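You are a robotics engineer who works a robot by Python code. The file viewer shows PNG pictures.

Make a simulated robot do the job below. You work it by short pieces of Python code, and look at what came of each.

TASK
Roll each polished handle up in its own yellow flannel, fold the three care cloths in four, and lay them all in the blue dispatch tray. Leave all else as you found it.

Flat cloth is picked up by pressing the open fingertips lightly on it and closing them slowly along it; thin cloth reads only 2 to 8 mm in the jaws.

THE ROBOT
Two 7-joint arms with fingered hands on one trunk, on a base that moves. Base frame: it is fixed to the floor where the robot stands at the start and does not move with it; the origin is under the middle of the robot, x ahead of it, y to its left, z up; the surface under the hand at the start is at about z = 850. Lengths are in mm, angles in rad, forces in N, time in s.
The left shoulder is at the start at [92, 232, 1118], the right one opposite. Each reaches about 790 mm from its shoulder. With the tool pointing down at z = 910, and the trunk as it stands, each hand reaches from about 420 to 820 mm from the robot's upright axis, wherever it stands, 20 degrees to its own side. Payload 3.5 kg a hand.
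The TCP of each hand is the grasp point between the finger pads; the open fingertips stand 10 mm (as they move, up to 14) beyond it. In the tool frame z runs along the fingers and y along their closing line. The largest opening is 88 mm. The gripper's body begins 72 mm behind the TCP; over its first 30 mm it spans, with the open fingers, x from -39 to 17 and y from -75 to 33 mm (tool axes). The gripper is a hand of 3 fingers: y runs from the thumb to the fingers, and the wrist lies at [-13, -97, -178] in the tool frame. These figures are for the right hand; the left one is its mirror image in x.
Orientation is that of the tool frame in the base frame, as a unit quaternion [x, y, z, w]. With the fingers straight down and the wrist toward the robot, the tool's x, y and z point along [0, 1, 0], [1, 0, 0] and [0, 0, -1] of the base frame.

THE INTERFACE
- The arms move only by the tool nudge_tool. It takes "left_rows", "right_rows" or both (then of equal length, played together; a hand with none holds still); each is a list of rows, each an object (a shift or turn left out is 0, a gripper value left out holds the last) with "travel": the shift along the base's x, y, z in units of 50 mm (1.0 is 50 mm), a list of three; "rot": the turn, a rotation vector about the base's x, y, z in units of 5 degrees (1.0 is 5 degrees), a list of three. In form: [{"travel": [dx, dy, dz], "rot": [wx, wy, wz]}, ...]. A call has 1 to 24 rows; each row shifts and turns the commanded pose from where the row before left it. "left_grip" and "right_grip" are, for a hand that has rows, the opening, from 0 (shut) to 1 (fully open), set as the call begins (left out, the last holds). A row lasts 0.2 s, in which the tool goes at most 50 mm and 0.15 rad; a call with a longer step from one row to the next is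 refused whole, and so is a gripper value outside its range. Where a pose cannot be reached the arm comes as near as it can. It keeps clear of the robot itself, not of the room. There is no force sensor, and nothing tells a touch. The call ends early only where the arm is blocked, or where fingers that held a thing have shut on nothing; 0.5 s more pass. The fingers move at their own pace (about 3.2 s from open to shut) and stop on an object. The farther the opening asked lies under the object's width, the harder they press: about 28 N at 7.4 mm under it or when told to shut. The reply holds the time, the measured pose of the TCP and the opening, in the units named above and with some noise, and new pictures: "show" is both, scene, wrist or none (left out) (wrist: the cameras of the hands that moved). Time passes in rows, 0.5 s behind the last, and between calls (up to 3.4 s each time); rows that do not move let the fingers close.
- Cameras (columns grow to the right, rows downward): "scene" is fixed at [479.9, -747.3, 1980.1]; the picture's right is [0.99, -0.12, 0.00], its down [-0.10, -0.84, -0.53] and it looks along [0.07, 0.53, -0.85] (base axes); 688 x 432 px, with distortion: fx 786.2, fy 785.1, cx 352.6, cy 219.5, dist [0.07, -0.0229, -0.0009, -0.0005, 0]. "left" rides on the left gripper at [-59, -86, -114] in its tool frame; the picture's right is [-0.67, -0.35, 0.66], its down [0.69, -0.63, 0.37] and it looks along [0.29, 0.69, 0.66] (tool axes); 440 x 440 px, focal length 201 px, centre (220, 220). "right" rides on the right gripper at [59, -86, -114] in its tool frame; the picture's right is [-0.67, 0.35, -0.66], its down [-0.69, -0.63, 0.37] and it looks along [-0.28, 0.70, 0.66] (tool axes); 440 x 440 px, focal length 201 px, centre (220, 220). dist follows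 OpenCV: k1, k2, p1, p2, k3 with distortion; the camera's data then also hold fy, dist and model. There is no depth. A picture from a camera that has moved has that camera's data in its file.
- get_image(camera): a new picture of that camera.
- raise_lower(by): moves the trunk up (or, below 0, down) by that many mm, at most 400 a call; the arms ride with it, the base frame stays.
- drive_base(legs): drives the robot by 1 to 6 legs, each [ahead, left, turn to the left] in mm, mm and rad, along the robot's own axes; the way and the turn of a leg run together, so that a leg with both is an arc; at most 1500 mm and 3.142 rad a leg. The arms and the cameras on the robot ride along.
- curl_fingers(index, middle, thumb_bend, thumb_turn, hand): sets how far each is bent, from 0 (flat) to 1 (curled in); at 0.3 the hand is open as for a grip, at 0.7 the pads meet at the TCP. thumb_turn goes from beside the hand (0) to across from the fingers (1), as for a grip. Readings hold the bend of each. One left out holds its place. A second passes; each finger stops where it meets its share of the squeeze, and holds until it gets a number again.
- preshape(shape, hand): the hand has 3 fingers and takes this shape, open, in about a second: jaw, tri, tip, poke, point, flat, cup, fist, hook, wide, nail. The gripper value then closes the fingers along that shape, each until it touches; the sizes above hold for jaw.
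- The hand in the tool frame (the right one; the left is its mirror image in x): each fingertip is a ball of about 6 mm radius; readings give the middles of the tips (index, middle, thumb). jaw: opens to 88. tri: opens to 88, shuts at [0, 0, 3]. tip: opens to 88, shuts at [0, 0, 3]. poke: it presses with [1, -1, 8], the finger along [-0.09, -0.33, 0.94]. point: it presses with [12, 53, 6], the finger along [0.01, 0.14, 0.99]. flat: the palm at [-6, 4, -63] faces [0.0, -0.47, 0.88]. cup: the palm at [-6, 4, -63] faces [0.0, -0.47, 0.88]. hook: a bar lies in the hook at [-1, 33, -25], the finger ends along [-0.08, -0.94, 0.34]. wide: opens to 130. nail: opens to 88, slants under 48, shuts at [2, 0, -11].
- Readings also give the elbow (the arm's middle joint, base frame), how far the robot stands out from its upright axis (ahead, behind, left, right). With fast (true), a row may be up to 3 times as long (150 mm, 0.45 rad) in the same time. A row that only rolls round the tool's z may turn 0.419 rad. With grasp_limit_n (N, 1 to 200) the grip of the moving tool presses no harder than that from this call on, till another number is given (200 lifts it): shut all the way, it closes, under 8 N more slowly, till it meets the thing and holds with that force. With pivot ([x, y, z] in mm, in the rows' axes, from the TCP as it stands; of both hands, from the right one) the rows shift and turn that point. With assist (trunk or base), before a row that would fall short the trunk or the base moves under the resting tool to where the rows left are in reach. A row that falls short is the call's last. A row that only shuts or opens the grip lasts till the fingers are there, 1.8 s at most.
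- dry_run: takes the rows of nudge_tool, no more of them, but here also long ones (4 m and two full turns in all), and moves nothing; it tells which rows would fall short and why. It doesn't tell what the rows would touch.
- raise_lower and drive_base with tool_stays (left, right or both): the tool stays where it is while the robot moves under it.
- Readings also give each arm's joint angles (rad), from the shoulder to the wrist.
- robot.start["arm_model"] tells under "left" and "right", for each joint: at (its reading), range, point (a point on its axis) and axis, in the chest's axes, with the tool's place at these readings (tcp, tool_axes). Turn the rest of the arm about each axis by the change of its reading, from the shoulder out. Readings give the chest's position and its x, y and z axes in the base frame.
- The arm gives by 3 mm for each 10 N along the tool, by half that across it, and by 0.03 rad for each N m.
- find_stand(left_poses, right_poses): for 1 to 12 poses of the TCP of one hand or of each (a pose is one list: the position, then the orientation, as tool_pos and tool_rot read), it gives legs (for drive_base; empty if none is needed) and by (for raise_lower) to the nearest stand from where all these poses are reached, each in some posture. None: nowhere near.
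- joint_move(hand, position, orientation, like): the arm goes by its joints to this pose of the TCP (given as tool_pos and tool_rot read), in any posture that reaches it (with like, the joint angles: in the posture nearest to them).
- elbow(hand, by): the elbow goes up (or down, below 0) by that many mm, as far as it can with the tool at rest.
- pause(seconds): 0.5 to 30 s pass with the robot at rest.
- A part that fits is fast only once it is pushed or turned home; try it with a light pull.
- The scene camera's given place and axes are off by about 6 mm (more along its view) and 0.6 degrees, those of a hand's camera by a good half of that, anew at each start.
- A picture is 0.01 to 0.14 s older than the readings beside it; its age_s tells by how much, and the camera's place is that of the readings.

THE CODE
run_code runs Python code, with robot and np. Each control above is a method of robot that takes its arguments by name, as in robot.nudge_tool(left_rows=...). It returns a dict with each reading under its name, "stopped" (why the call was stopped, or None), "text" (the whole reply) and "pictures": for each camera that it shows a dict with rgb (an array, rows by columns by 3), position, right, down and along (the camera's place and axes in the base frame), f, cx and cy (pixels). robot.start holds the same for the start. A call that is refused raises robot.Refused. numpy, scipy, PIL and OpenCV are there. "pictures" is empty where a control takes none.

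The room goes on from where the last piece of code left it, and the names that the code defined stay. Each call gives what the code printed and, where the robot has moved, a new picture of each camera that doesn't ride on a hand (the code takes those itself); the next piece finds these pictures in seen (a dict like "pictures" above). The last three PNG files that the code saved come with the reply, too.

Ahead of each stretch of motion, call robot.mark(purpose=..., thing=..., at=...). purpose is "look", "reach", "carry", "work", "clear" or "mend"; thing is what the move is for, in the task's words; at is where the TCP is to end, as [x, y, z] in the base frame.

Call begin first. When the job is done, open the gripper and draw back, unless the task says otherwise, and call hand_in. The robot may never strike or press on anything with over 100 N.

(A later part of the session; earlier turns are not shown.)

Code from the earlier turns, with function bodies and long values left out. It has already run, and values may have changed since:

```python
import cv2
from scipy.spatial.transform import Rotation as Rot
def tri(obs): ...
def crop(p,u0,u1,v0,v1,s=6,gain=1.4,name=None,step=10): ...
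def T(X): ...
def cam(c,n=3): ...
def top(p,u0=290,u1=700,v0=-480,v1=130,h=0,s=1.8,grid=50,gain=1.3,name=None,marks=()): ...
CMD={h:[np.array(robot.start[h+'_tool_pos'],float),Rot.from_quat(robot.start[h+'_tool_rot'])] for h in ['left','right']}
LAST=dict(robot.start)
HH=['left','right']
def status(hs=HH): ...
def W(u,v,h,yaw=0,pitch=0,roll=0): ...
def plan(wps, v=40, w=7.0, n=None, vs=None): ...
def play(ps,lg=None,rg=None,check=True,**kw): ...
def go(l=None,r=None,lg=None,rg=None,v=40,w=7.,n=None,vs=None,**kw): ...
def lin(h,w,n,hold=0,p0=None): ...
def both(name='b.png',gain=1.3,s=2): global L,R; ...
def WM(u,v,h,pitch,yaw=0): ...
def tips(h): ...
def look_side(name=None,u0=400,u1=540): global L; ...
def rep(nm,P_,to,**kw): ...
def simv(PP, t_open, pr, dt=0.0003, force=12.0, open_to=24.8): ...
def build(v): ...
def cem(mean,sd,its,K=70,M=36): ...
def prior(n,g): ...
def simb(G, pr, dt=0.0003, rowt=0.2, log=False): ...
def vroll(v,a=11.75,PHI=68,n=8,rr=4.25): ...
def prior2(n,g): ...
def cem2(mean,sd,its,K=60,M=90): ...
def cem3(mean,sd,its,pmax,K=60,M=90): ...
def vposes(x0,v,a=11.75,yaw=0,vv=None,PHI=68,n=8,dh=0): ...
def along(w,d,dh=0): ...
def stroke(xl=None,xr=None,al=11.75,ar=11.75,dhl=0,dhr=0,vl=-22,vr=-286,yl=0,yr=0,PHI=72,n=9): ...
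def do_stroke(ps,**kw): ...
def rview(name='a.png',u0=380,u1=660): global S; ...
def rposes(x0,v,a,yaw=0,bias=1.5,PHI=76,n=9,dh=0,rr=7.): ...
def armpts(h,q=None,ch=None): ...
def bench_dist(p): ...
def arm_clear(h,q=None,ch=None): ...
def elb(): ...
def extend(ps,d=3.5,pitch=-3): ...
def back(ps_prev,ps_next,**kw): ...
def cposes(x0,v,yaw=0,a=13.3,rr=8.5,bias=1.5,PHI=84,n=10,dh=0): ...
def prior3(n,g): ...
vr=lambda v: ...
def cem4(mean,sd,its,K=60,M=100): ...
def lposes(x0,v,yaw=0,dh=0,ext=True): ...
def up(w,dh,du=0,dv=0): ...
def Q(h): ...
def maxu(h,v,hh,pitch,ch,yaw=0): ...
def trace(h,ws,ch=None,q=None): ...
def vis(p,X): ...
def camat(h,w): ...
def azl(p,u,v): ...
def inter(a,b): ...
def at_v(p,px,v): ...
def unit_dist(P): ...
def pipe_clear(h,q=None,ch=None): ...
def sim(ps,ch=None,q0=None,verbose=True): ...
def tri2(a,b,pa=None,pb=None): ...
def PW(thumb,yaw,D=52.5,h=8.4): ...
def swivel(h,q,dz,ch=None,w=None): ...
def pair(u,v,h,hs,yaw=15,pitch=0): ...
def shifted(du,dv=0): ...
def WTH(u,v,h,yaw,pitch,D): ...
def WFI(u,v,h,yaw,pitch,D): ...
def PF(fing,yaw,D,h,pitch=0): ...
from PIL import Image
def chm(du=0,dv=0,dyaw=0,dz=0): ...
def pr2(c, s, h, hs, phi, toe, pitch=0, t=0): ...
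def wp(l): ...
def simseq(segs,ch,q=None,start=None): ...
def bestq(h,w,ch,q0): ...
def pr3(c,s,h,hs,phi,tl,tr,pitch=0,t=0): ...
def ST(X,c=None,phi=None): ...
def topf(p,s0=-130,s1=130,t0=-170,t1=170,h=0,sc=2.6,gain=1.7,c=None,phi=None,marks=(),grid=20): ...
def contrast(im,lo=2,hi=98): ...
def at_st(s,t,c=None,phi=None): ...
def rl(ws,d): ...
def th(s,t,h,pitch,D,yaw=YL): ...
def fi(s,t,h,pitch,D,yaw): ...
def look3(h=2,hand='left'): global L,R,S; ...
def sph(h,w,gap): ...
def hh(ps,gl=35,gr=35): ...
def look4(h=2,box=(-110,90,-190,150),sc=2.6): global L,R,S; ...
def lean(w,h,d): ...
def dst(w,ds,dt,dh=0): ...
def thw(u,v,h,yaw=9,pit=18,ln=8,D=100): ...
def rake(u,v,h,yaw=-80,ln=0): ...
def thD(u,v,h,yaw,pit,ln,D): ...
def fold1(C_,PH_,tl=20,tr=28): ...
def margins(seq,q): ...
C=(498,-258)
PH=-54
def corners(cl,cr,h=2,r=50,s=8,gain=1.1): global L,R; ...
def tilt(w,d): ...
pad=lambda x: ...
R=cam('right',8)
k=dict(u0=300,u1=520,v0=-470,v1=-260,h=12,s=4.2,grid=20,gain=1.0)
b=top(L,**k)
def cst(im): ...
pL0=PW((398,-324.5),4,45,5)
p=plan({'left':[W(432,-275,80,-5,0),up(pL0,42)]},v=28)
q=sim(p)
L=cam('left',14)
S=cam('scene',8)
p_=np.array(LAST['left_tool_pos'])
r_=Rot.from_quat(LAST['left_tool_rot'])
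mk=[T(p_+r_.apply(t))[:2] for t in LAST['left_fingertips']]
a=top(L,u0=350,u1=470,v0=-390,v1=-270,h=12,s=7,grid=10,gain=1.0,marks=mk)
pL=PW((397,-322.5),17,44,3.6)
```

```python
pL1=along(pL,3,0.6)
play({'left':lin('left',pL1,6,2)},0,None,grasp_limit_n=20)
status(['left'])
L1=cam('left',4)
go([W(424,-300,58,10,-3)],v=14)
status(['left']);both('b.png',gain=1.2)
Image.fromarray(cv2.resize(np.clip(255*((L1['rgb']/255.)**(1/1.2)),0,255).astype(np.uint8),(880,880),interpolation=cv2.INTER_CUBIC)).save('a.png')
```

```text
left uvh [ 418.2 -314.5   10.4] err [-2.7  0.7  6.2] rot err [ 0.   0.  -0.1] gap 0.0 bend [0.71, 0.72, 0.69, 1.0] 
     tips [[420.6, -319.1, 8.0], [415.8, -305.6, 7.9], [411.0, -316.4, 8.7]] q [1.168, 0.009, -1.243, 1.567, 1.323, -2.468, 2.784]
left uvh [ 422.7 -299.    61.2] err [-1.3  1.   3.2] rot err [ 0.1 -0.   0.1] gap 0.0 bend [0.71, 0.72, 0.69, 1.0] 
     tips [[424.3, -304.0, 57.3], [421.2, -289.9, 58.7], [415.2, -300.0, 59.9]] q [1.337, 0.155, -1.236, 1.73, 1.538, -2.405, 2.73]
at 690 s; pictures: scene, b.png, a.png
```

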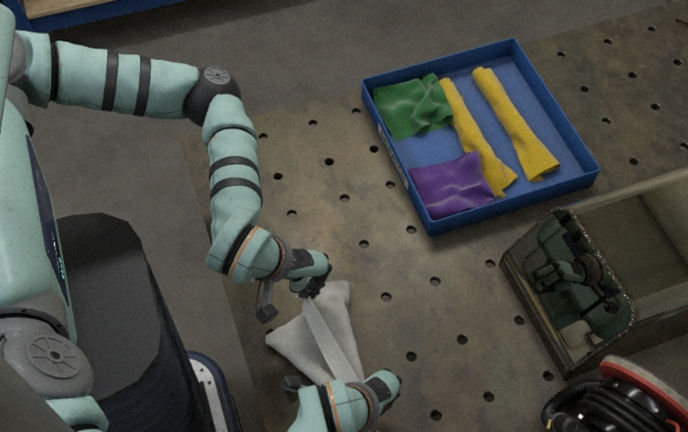

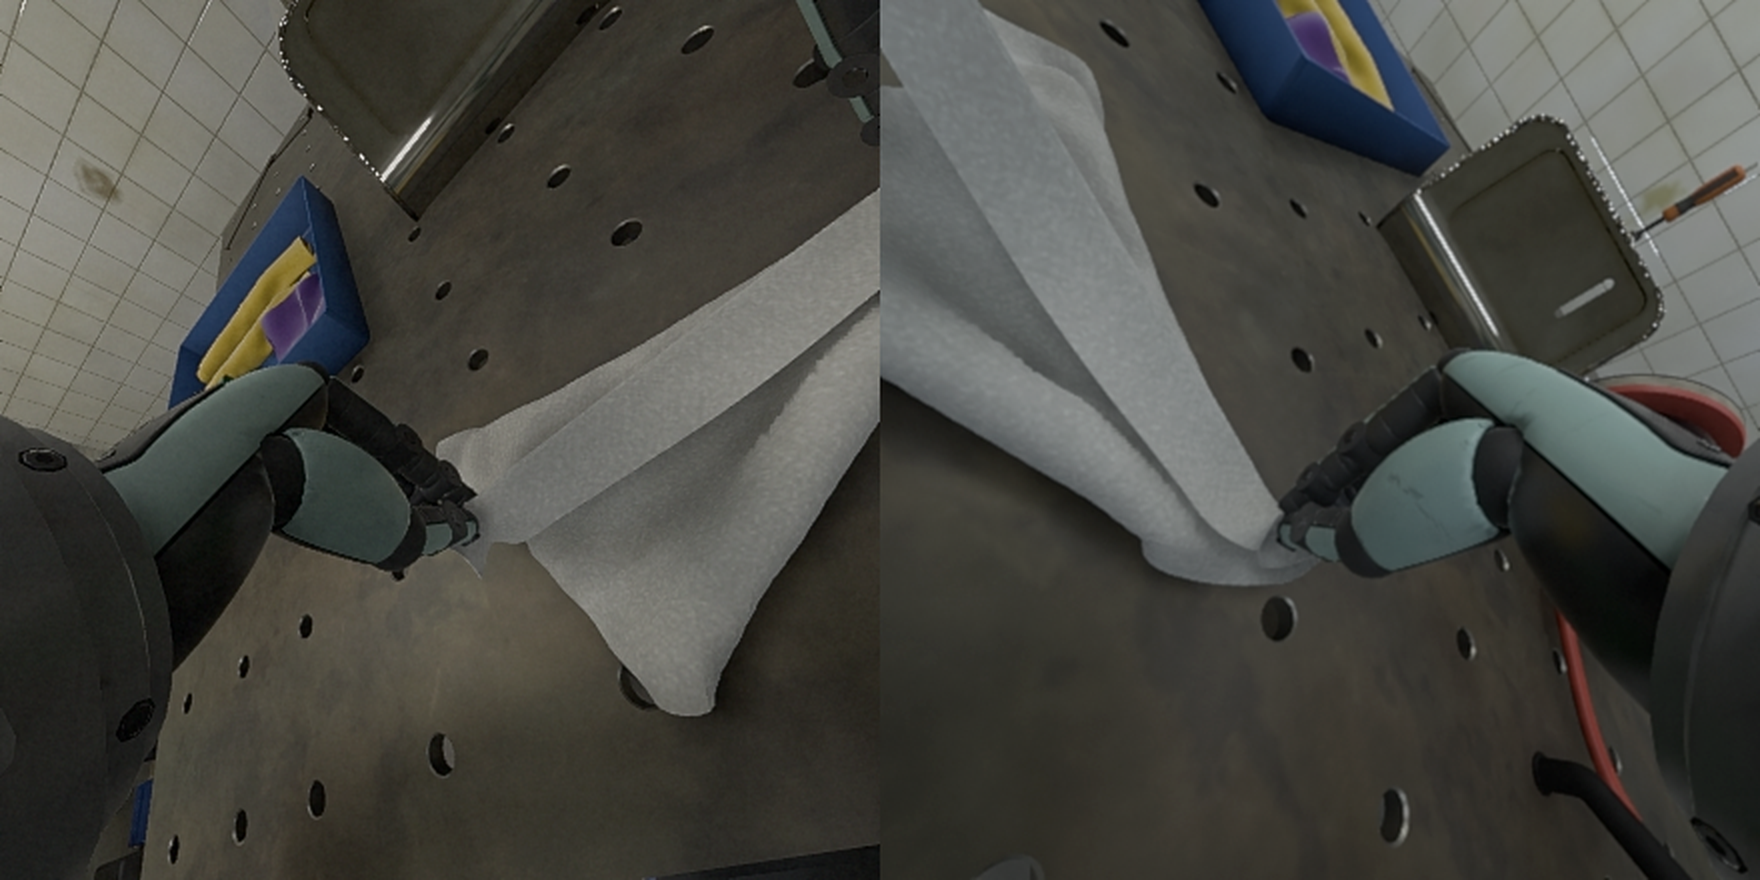

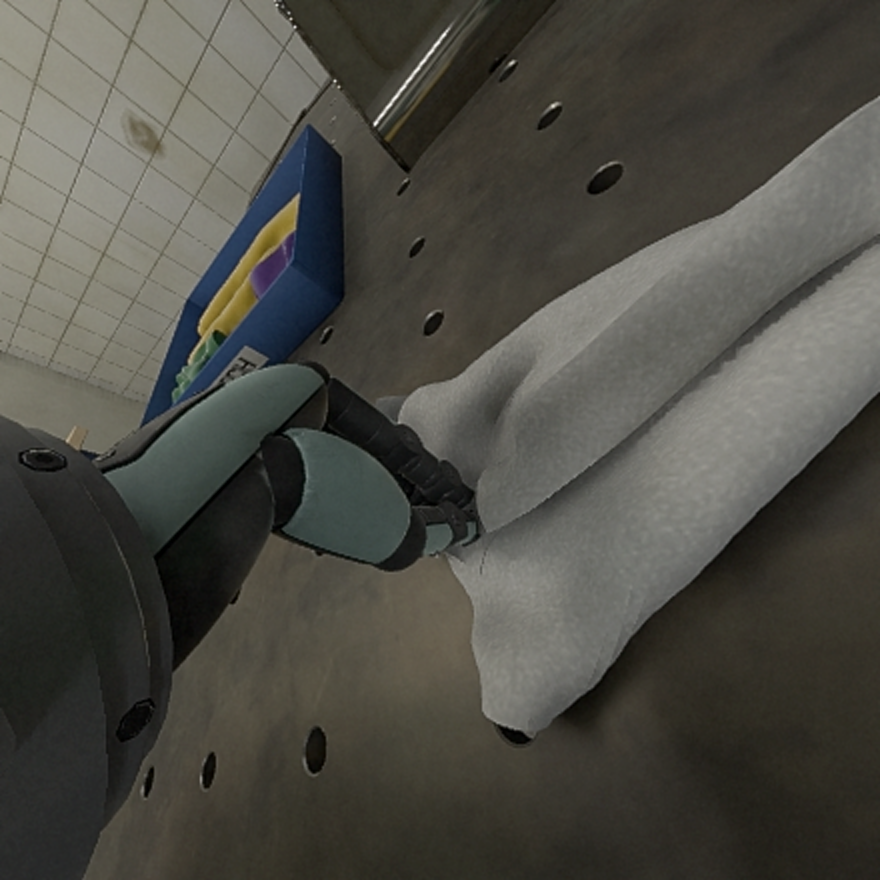

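```python
HS=94
hang=pr3(C,-70,230,HS,PH,20,29,-18)
l=[pr3((450,-388),0,95,94,8,8,16,-5),pr3((470,-360),0,175,HS,-8,16,22,-11),pr3((472,-290),0,235,HS,-30,19,26,-16),hang]
p=plan(wp(l),v=22,w=5.);sim(p);print(hh(p,0,0),len(p['left']),max(np.linalg.norm(a[0]-b[0]) for a,b in zip(p['left'],p['right'])))
robot.mark(purpose='work',thing='white care cloth (first fold)',at=[float(x) for x in hang[1][0]])
play(p,grasp_limit_n=20)
status()
S=cam('scene',6);both('b.png',gain=1.2)
crop(S,230,430,100,300,s=5,gain=1.2,name='a.png');
```

```text
left 20 err 0 margin 0.36 bench 223 pipe 501 dq 0.16 q [ 1.47  0.6  -0.75  1.43  2.17 -2.09  0.48] elbow [377. 103. 311.]
right 20 err 0 margin 0.30 bench 220 pipe 101 dq 0.16 q [ 2.11  0.9  -1.53  2.16  2.26 -1.77  2.65] elbow [ 327. -532.  493.]
(np.float64(51.9), 0, 0, 0) 20 192.56801586554846
left uvh [ 531.3 -144.7  232.8] err [-1.6  1.4  2.8] rot err [ 0.2 -0.1  0. ] gap 0.0 bend [0.71, 0.72, 0.7, 1.0] 
     tips [[526.3, -145.8, 228.9], [541.1, -139.4, 230.2], [530.9, -138.6, 232.4]] q [1.391, 0.506, -0.567, 1.454, 2.166, -2.325, 0.62]
right uvh [ 379.  -256.   231.7] err [-1.8  0.6  1.7] rot err [ 0.2 -0.2 -0.1] gap 0.0 bend [0.71, 0.71, 0.69, 1.0] 
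     tips [[379.9, -251.2, 230.9], [373.9, -263.9, 227.3], [372.0, -252.4, 231.5]] q [2.073, 0.901, -1.47, 2.182, 2.283, -1.831, 2.705]
at 696 s; pictures: scene, b.png, a.png
```

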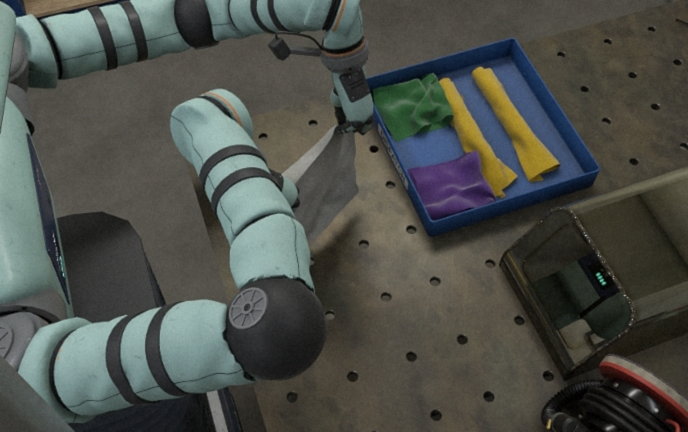

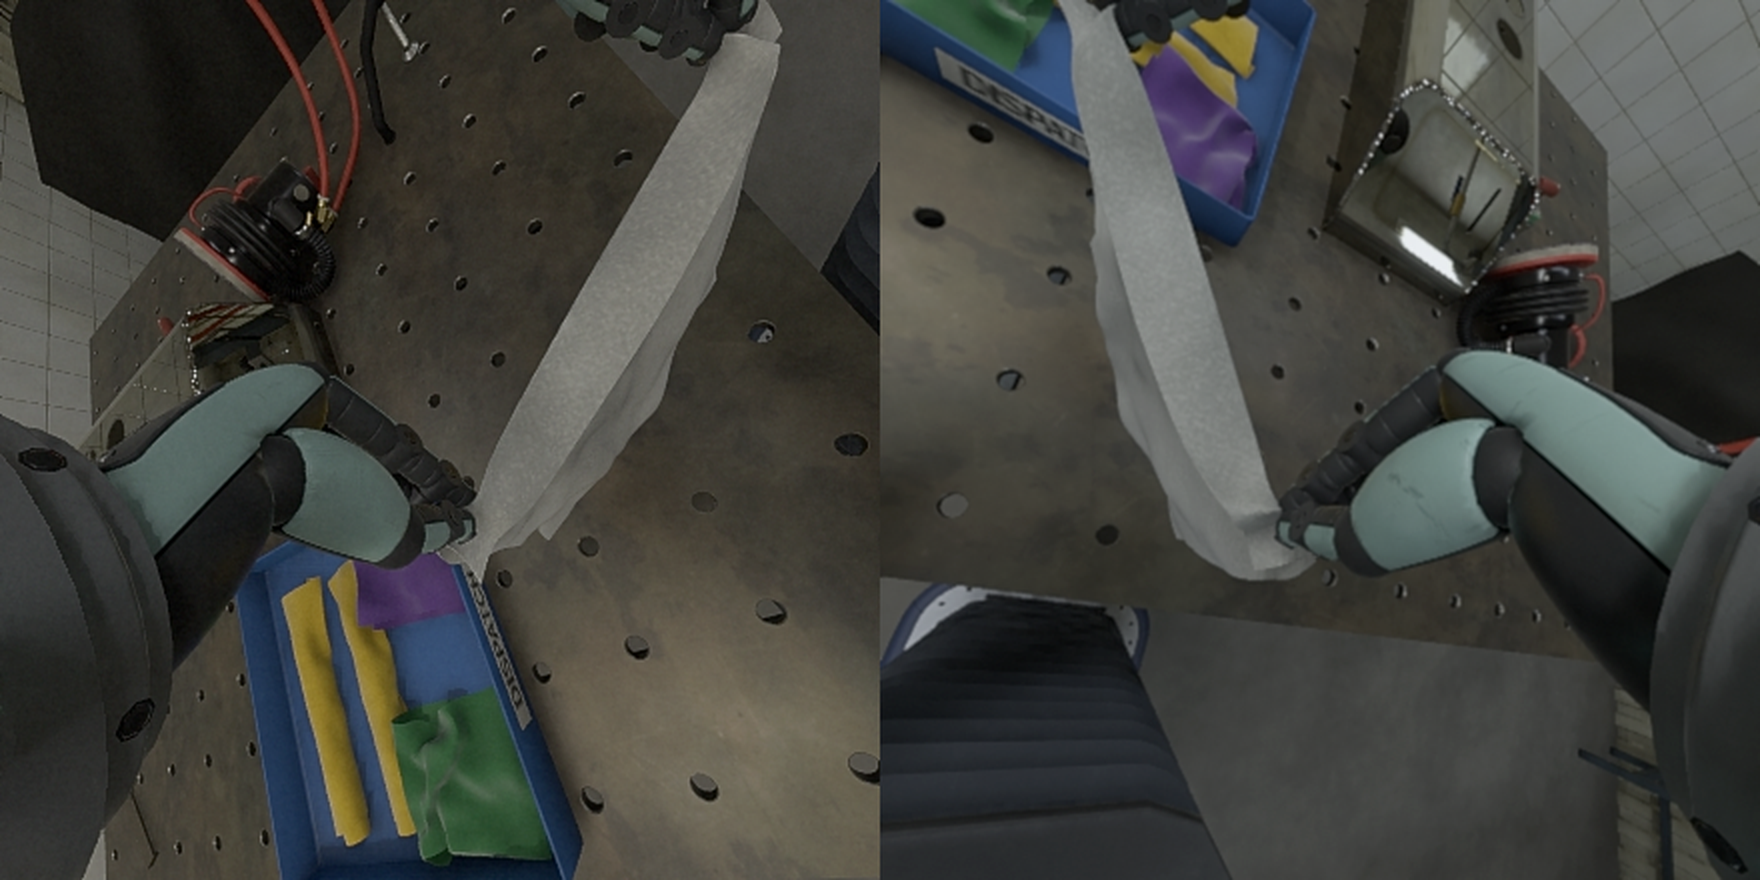

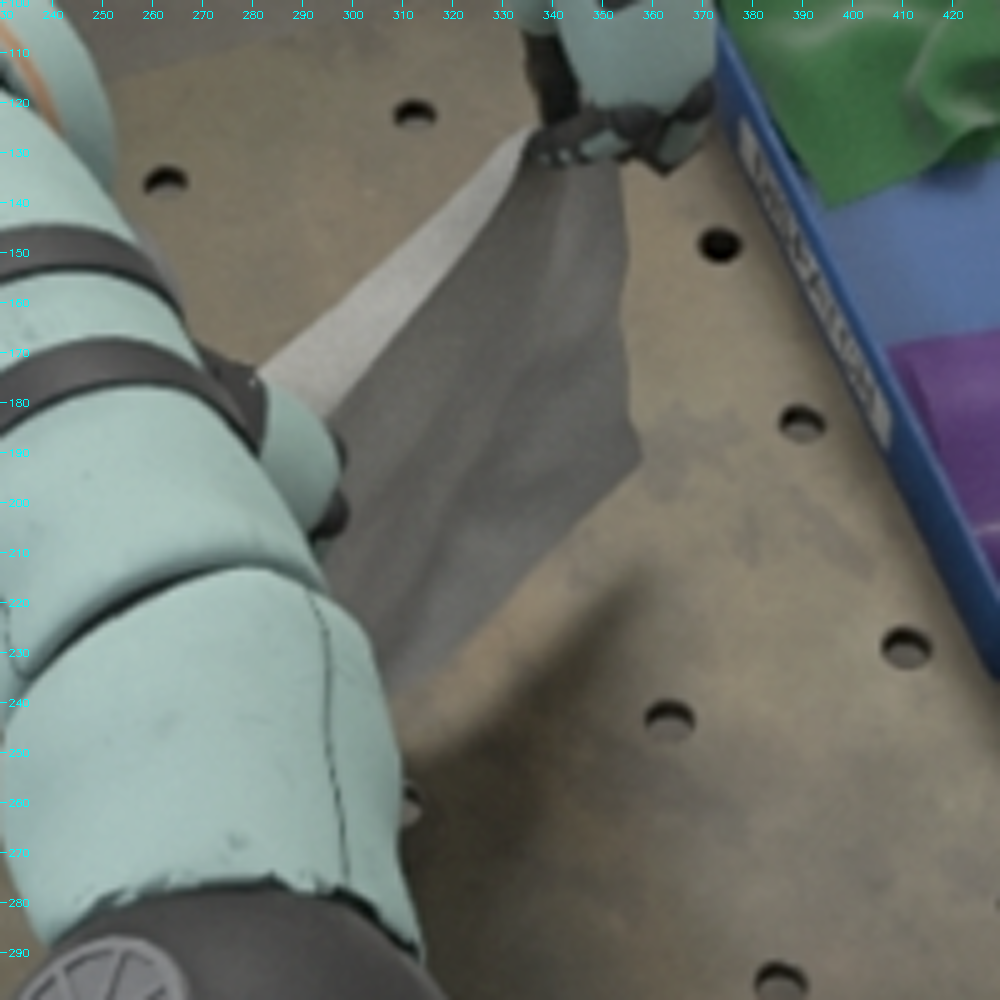

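```python
X,e=tri([(L,274,269),(S,357.7,192)]);print(ST(T(X)),e)
l=[pr3(C,-44,196,HS,PH,20,29,-14),pr3(C,30,136,HS,PH,20,29,-7),pr3(C,86,92,HS,PH,20,29,-4)]
p=plan(wp(l),v=17);sim(p)
robot.mark(purpose='work',thing='white care cloth (first fold)',at=[float(x) for x in l[-1][1][0]])
play(p)
status()
def look5(h=2,box=(-110,130,-160,160),sc=2.0,gain=1.1):
    global L,R,S
    L=cam('left',6);R=cam('right',6);S=cam('scene',8)
    mk_=[ST(t)[:2] for hd in HH for t in tips(hd)]
    k=dict(h=h,s0=box[0],s1=box[1],t0=box[2],t1=box[3],marks=mk_,sc=sc,gain=gain)
    ims=[topf(x,**k) for x in (L,R,S)]
    Image.fromarray(np.vstack([np.hstack(ims),np.hstack([cst(i) for i in ims])])).save('c.png')
    both('b.png',gain=1.2)
look5()
```

```text
[-64.1 124.2  36.7] [0.24697121656239862, 0.24697121656225732]
left 14 err 0 margin 0.46 bench 233 pipe 641 dq 0.11 q [ 1.42  0.06 -0.5   0.62  1.51 -1.51 -0.28] elbow [367. -41. 256.]
right 14 err 0 margin 0.26 bench 276 pipe 187 dq 0.07 q [ 1.69  1.09 -1.71  2.19  1.48 -1.65  2.52] elbow [ 323. -613.  390.]
left uvh [ 622.6 -271.2   94.9] err [-2.   1.2  2.9] rot err [ 0.   0.  -0.2] gap 0.0 bend [0.71, 0.72, 0.7, 1.0] 
     tips [[617.8, -273.2, 91.0], [632.5, -266.6, 91.7], [622.3, -265.3, 93.0]] q [1.382, 0.079, -0.487, 0.716, 1.504, -1.562, -0.218]
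right uvh [ 471.2 -383.6   94. ] err [-1.3 -0.8  2. ] rot err [0.1 0.2 0. ] gap 0.0 bend [0.71, 0.71, 0.69, 1.0] 
     tips [[472.4, -378.9, 92.9], [467.1, -392.0, 89.5], [464.5, -380.2, 92.0]] q [1.614, 1.107, -1.606, 2.208, 1.506, -1.735, 2.529]
at 699 s; pictures: scene, c.png, b.png
```

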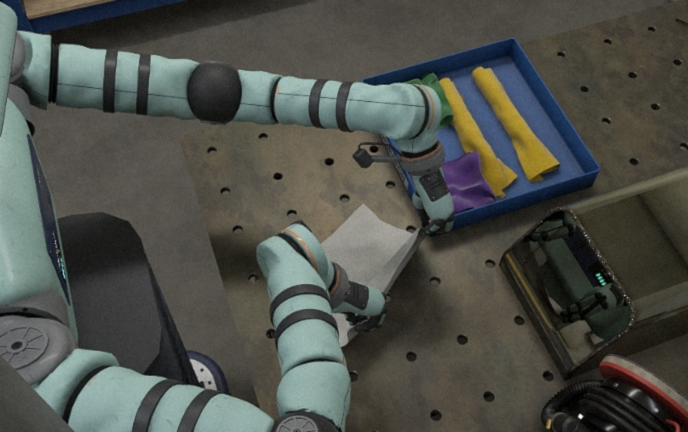

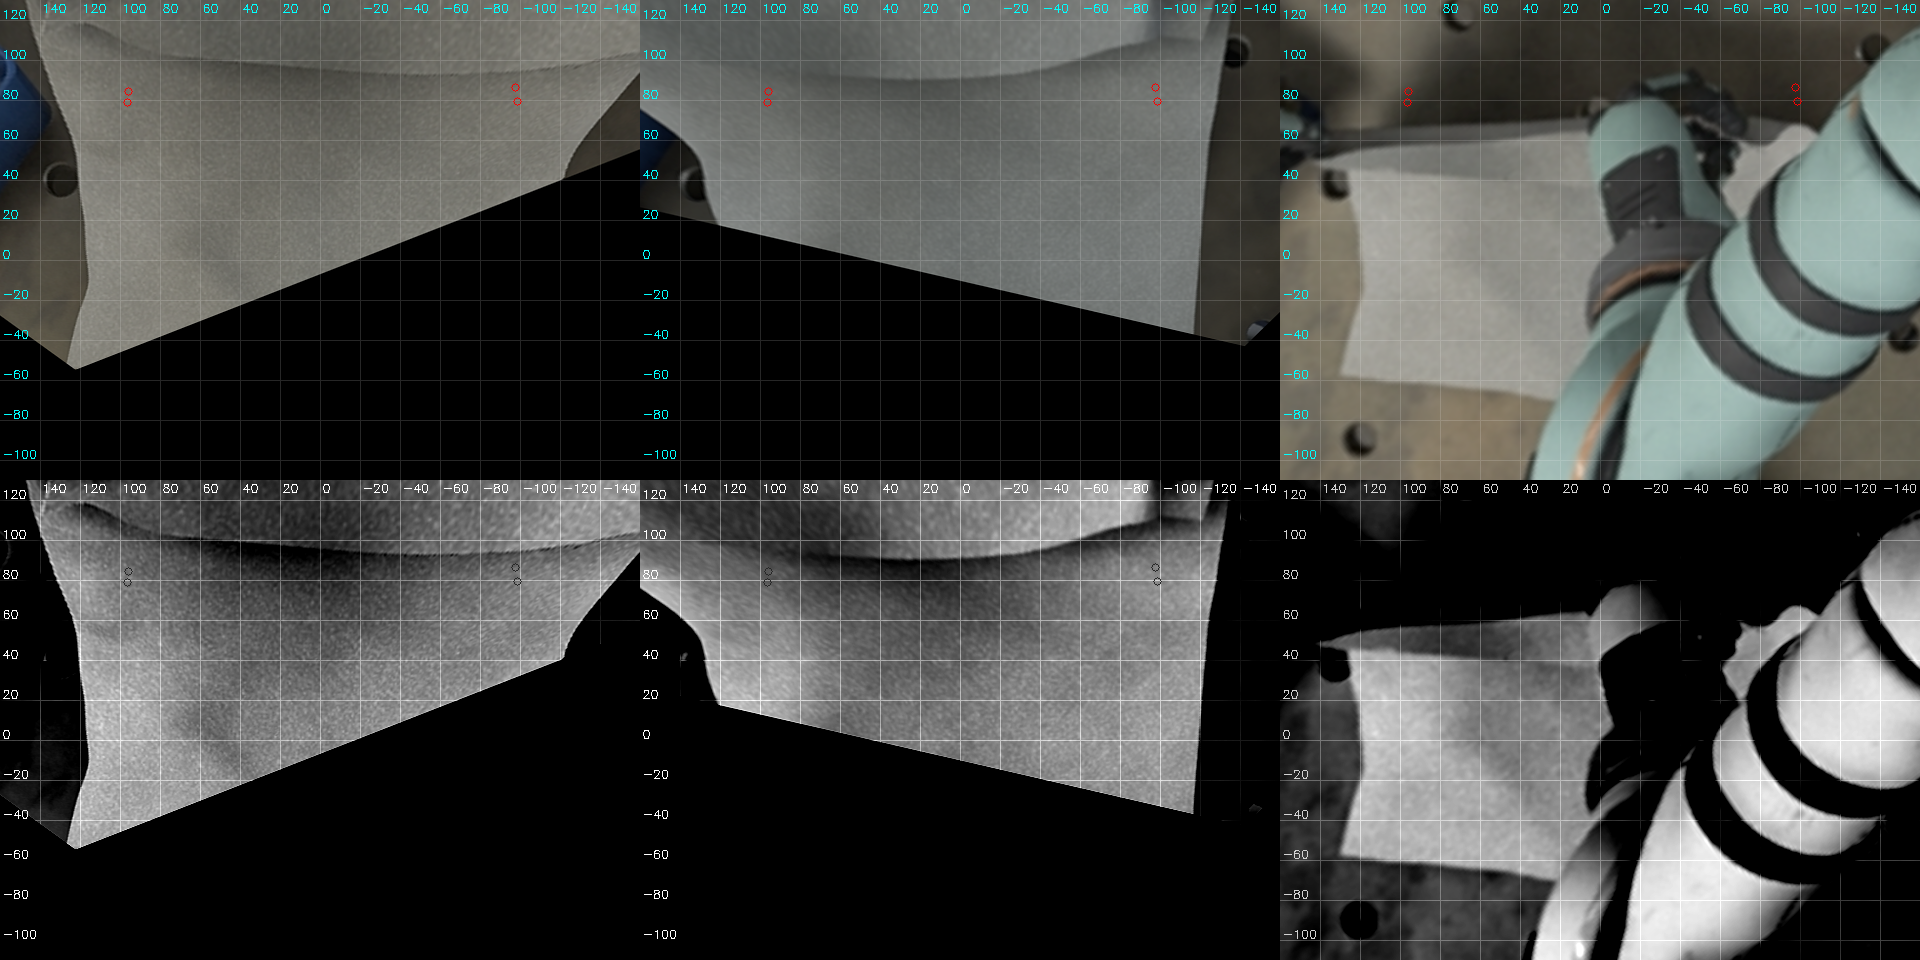

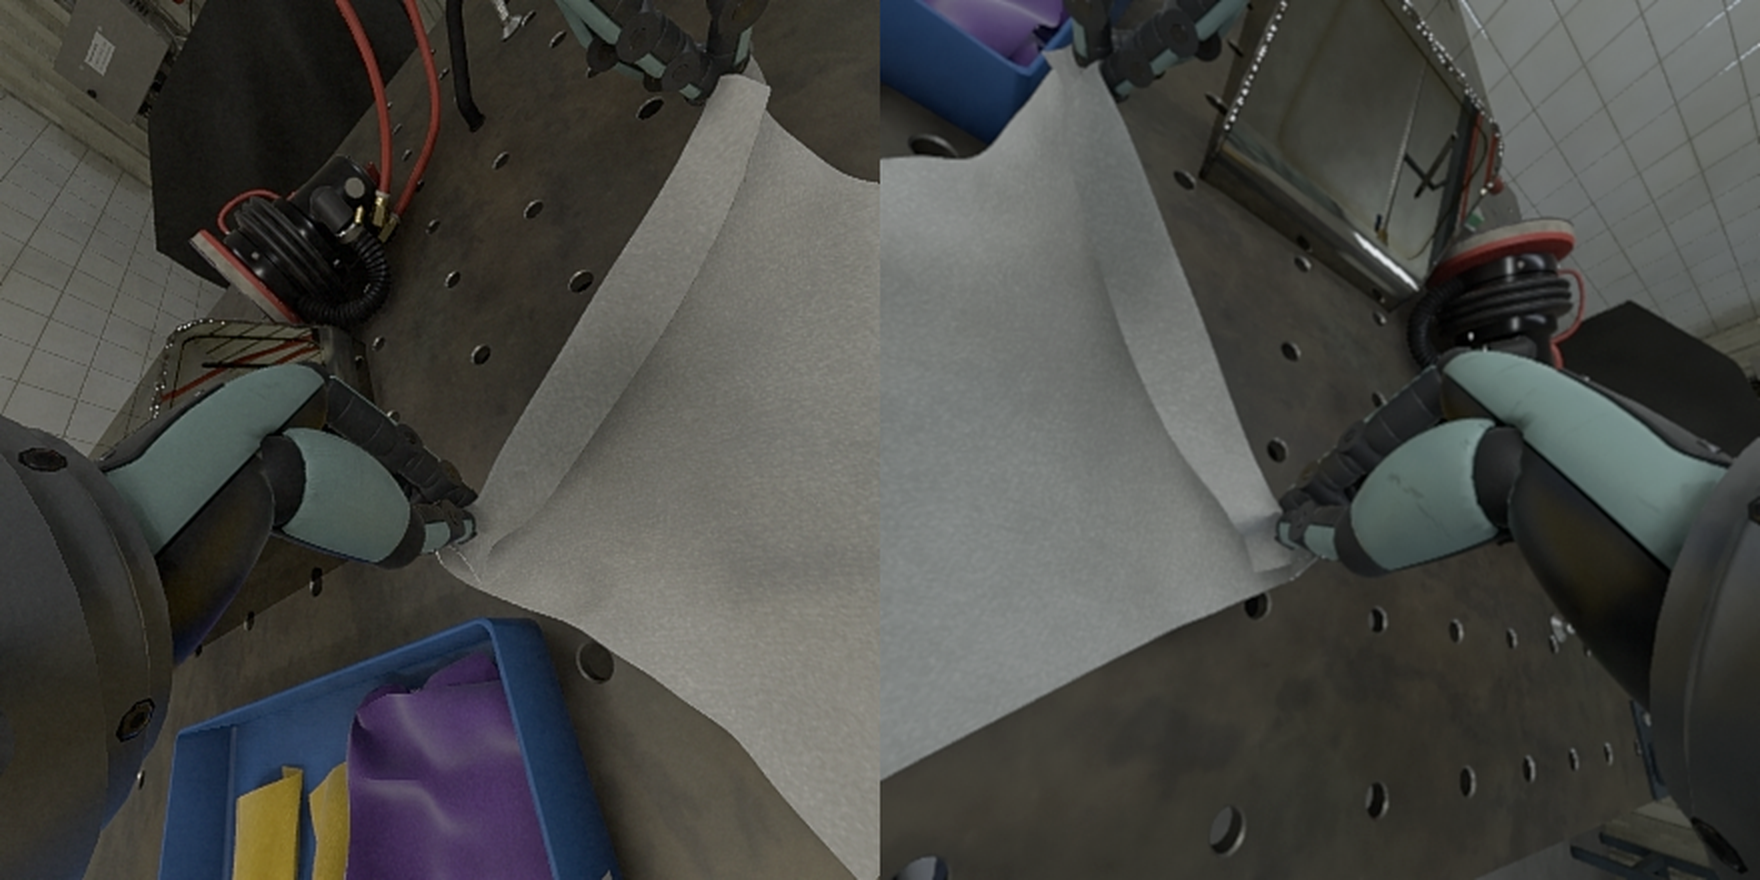

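```python
l=[pr3(C,58,72,HS,PH,20,29,-14),pr3(C,16,40,HS,PH,20,29,-23)]
p=plan(wp(l),v=15);sim(p)
play(p)
status()
look5(box=(-110,90,-160,160))
```

```text
left 7 err 0 margin 0.46 bench 215 pipe 636 dq 0.08 q [ 1.3   0.11 -0.65  0.82  1.5  -1.81  0.  ] elbow [362. -20. 223.]
right 7 err 0 margin 0.34 bench 242 pipe 181 dq 0.05 q [ 1.51  0.95 -1.57  2.06  1.67 -1.59  2.41] elbow [ 344. -593.  336.]
left uvh [ 581.  -214.2   42.7] err [-2.5  1.5  2.7] rot err [-0.   0.2 -0.1] gap 0.0 bend [0.71, 0.72, 0.7, 1.0] 
     tips [[575.8, -215.0, 38.9], [590.6, -208.7, 40.2], [580.6, -208.1, 42.8]] q [1.276, 0.12, -0.62, 0.883, 1.497, -1.866, 0.047]
right uvh [ 429.7 -326.1   41.8] err [-1.6  0.1  1.8] rot err [0.  0.2 0. ] gap 0.0 bend [0.71, 0.71, 0.69, 1.0] 
     tips [[430.7, -320.5, 39.0], [424.3, -333.8, 37.6], [422.8, -322.5, 42.3]] q [1.527, 0.953, -1.581, 2.077, 1.681, -1.585, 2.426]
at 701 s; pictures: scene, c.png, b.png
```

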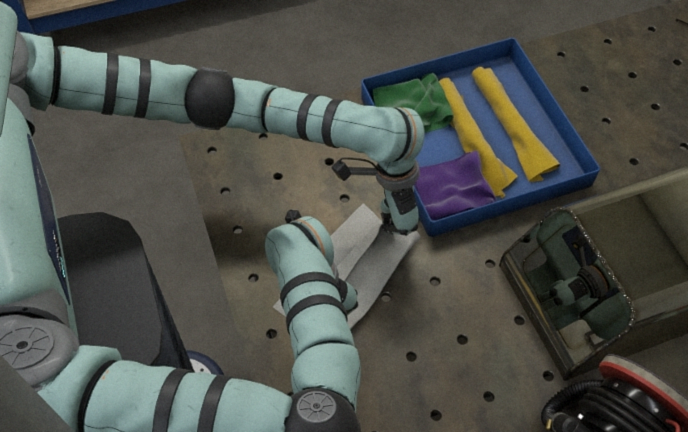

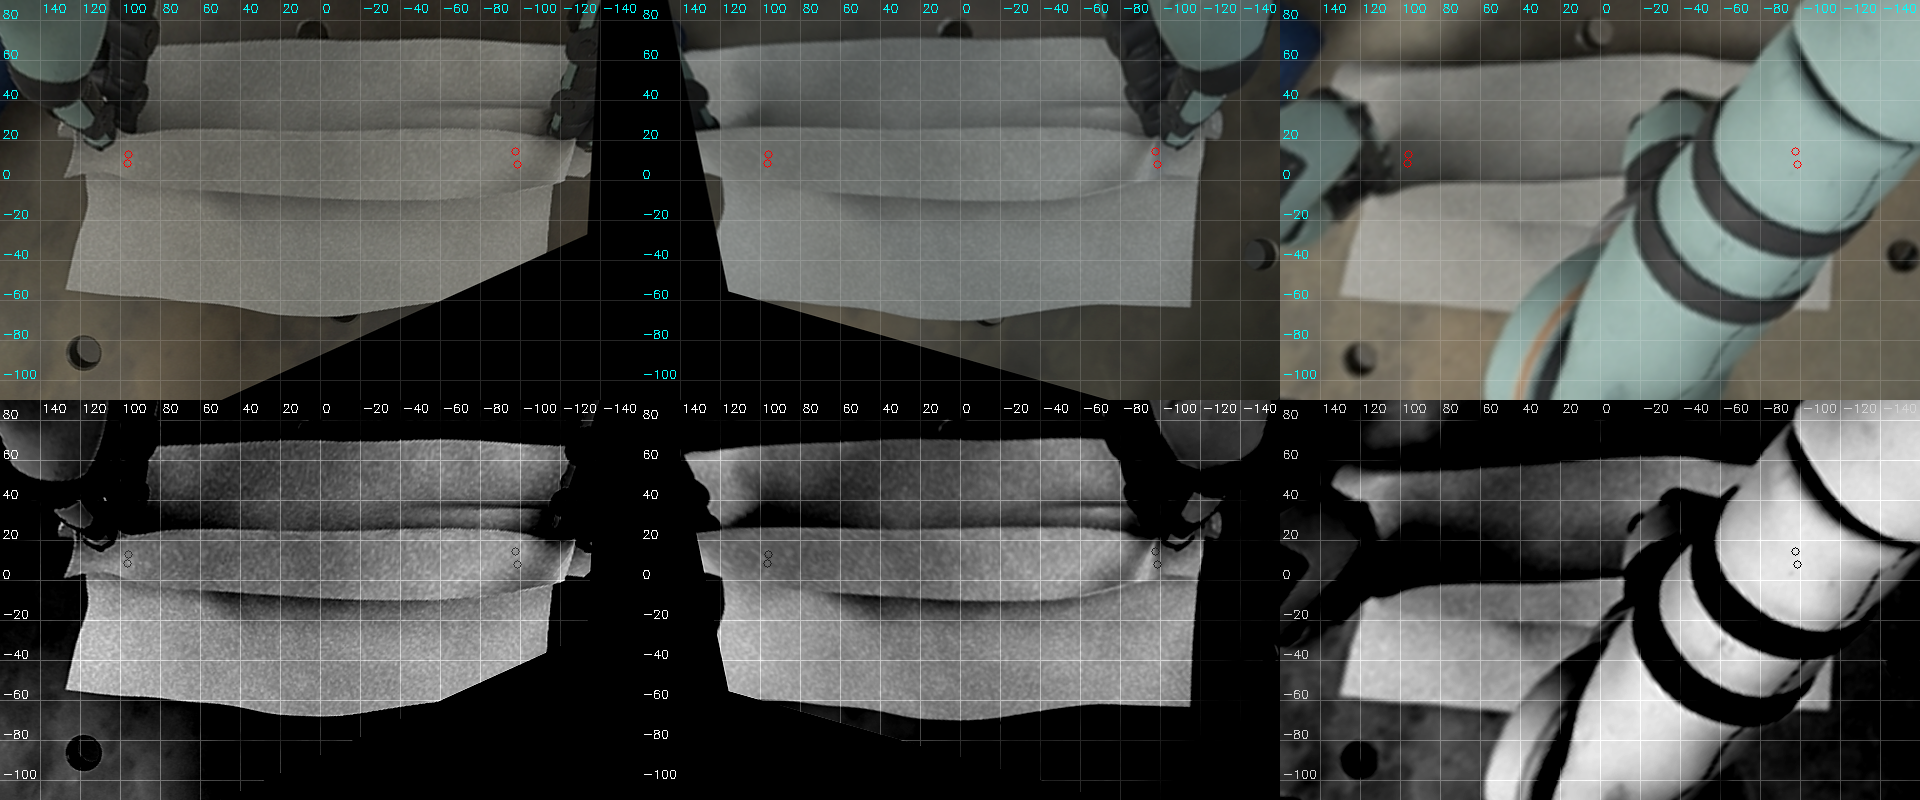

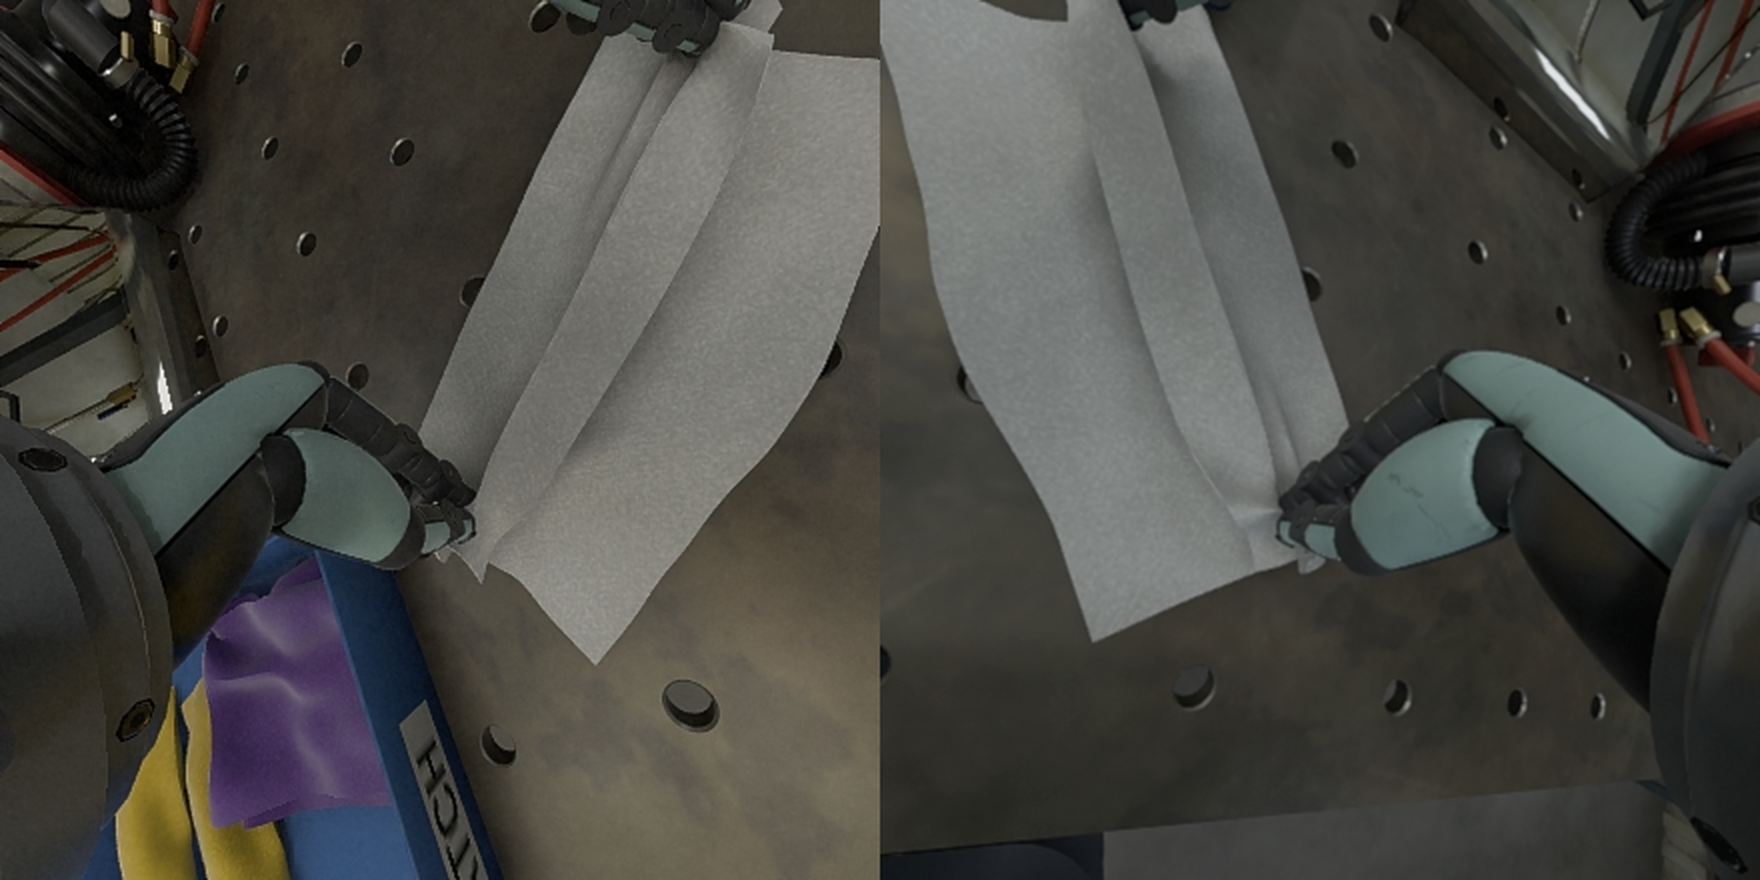

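```python
def bias(ws,dl=-2.6,dr=-1.7,du=1.8): return (up(ws[0],dl,du,-1.2),up(ws[1],dr,du,0))
l=[bias(pr3(C,-6,31,HS,PH,20,29,-23,t=7)),bias(pr3(C,-8,17,HS,PH,20,29,-14,t=8.5)),bias(pr3(C,-4.5,7.6,HS,PH,20,29,1,t=8.5))]
p=plan(wp(l),v=10,w=5);sim(p)
robot.mark(purpose='work',thing='white care cloth (first fold)',at=[float(x) for x in l[-1][1][0]])
play(p)
status();print([ST(t) for hd in HH for t in tips(hd)])
look5(box=(-110,90,-160,160))
```

```text
left 9 err 0 margin 0.52 bench 141 pipe 645 dq 0.09 q [ 0.97  0.27 -0.51  1.17  1.48 -1.49 -0.26] elbow [324.  57. 145.]
right 9 err 5 margin 0.02 bench 182 pipe 212 dq 0.13 q [ 1.49  0.7  -1.74  2.14  1.38 -1.99  2.98] elbow [ 370. -532.  302.]
left uvh [ 576.8 -192.6   11.2] err [-3.3  2.7  6.2] rot err [-0.1 -0.3  0. ] gap 0.0 bend [0.71, 0.72, 0.7, 1.0] 
     tips [[572.1, -194.9, 7.4], [586.2, -189.5, 9.2], [576.5, -186.9, 8.8]] q [0.946, 0.258, -0.466, 1.222, 1.468, -1.539, -0.227]
right uvh [ 425.4 -303.    11.3] err [-2.5  1.6  5.4] rot err [ 0.3 -0.1 -0.1] gap 0.0 bend [0.72, 0.71, 0.69, 1.0] 
     tips [[426.1, -297.7, 9.1], [421.7, -311.5, 6.8], [418.7, -299.9, 8.2]] q [1.494, 0.709, -1.721, 2.164, 1.403, -2.023, 3.021]
[array([ -5.5, 104.3,   8.3]), array([-11.4, 105.3,   8.8]), array([ -5.9, -87.3,   7.9]), array([-12.7, -88.8,   8.2])]
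at 704 s; pictures: scene, c.png, b.png
```

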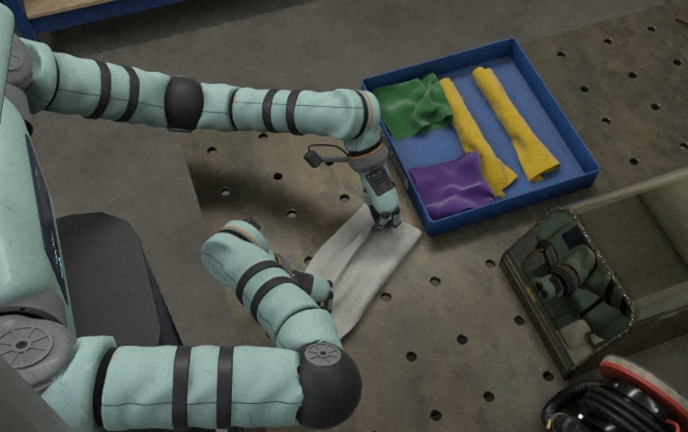

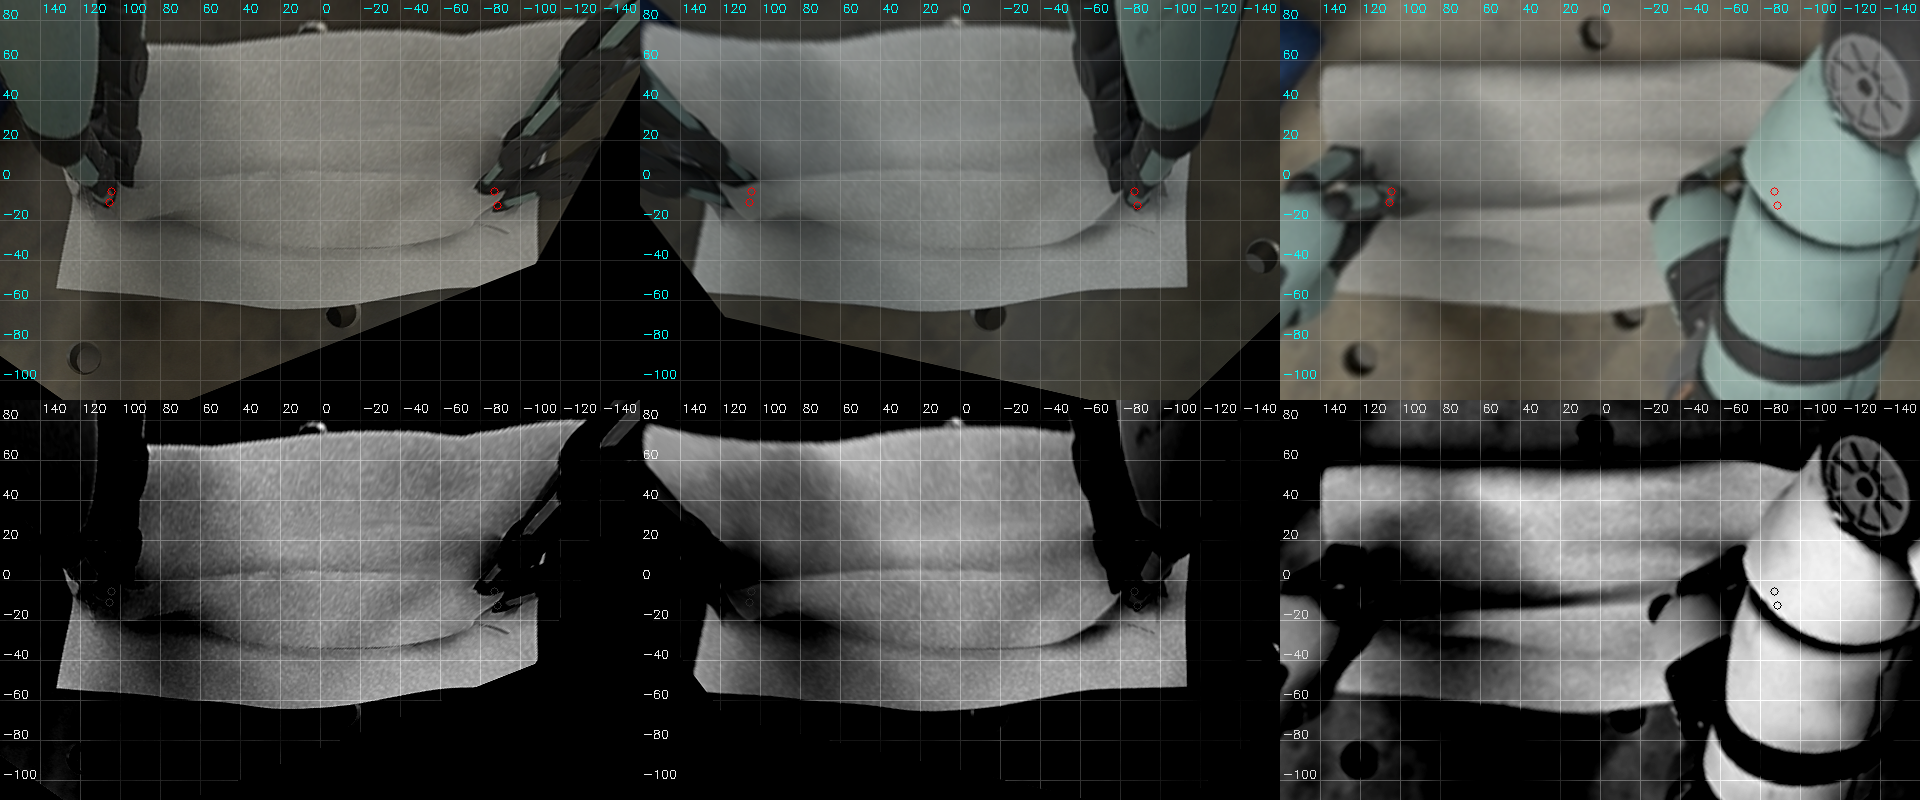

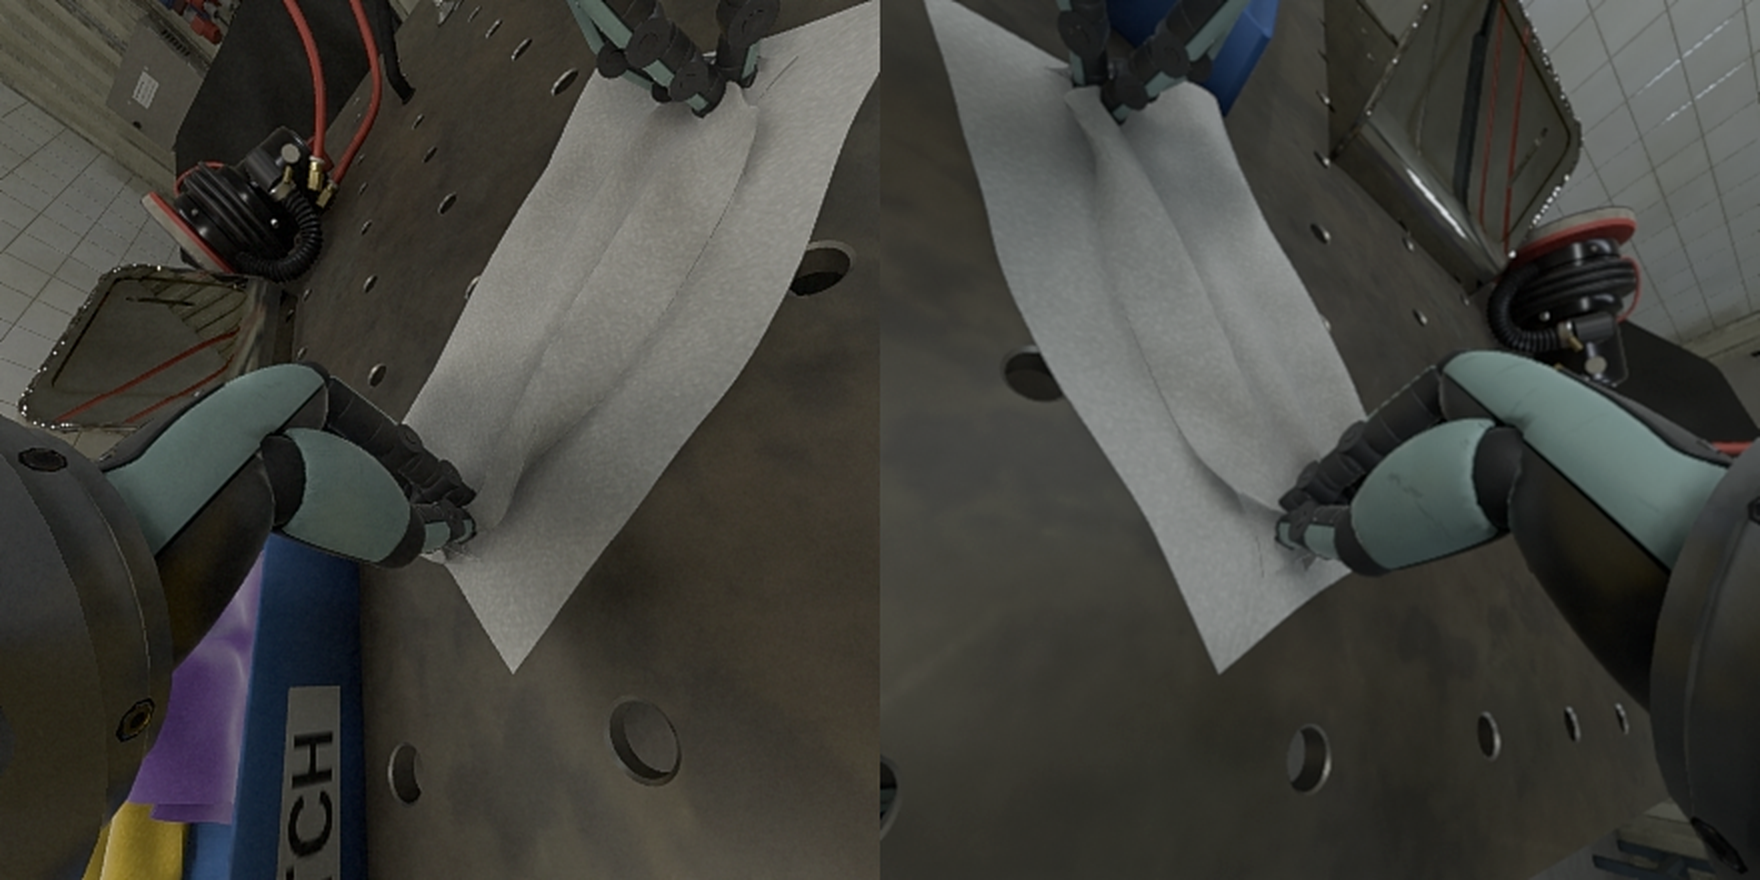

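```python
a0,b0=tuple(CMD['left']),tuple(CMD['right'])
a1=dst(along(a0,-14),1,2,0.2)
b1=dst(b0,4,-8,0.0);b1=(b1[0],Rot.from_euler('z',3,degrees=True)*b1[1])
play({'left':lin('left',a1,6,1),'right':lin('right',b1,6,1)},32,32,grasp_limit_n=200)
status();print([ST(t) for hd in HH for t in tips(hd)])
look5(box=(-110,90,-160,160))
```

```text
left uvh [ 575.8 -180.3    9.8] err [-2.7  1.2  4.6] rot err [-0.1 -0.2  0. ] gap 14.3 bend [0.63, 0.63, 0.65, 1.0] 
     tips [[575.0, -194.6, 7.8], [588.3, -191.8, 8.4], [573.0, -174.3, 8.7]] q [0.927, 0.284, -0.459, 1.248, 1.487, -1.553, -0.229]
right uvh [ 421.3 -311.8    9.5] err [-2.6  0.8  3.6] rot err [ 0.2 -0.2 -0.3] gap 16.2 bend [0.63, 0.63, 0.65, 1.0] 
     tips [[435.7, -313.0, 6.5], [432.1, -325.8, 7.5], [413.7, -307.8, 8.9]] q [1.477, 0.747, -1.73, 2.208, 1.342, -2.0, 2.976]
[array([ -3.3, 105.8,   8.1]), array([-23.7, 109.9,   8.7]), array([ 12., -88.,   7.]), array([ -9.2, -97.5,   8.9])]
at 707 s; pictures: scene, c.png, b.png
```

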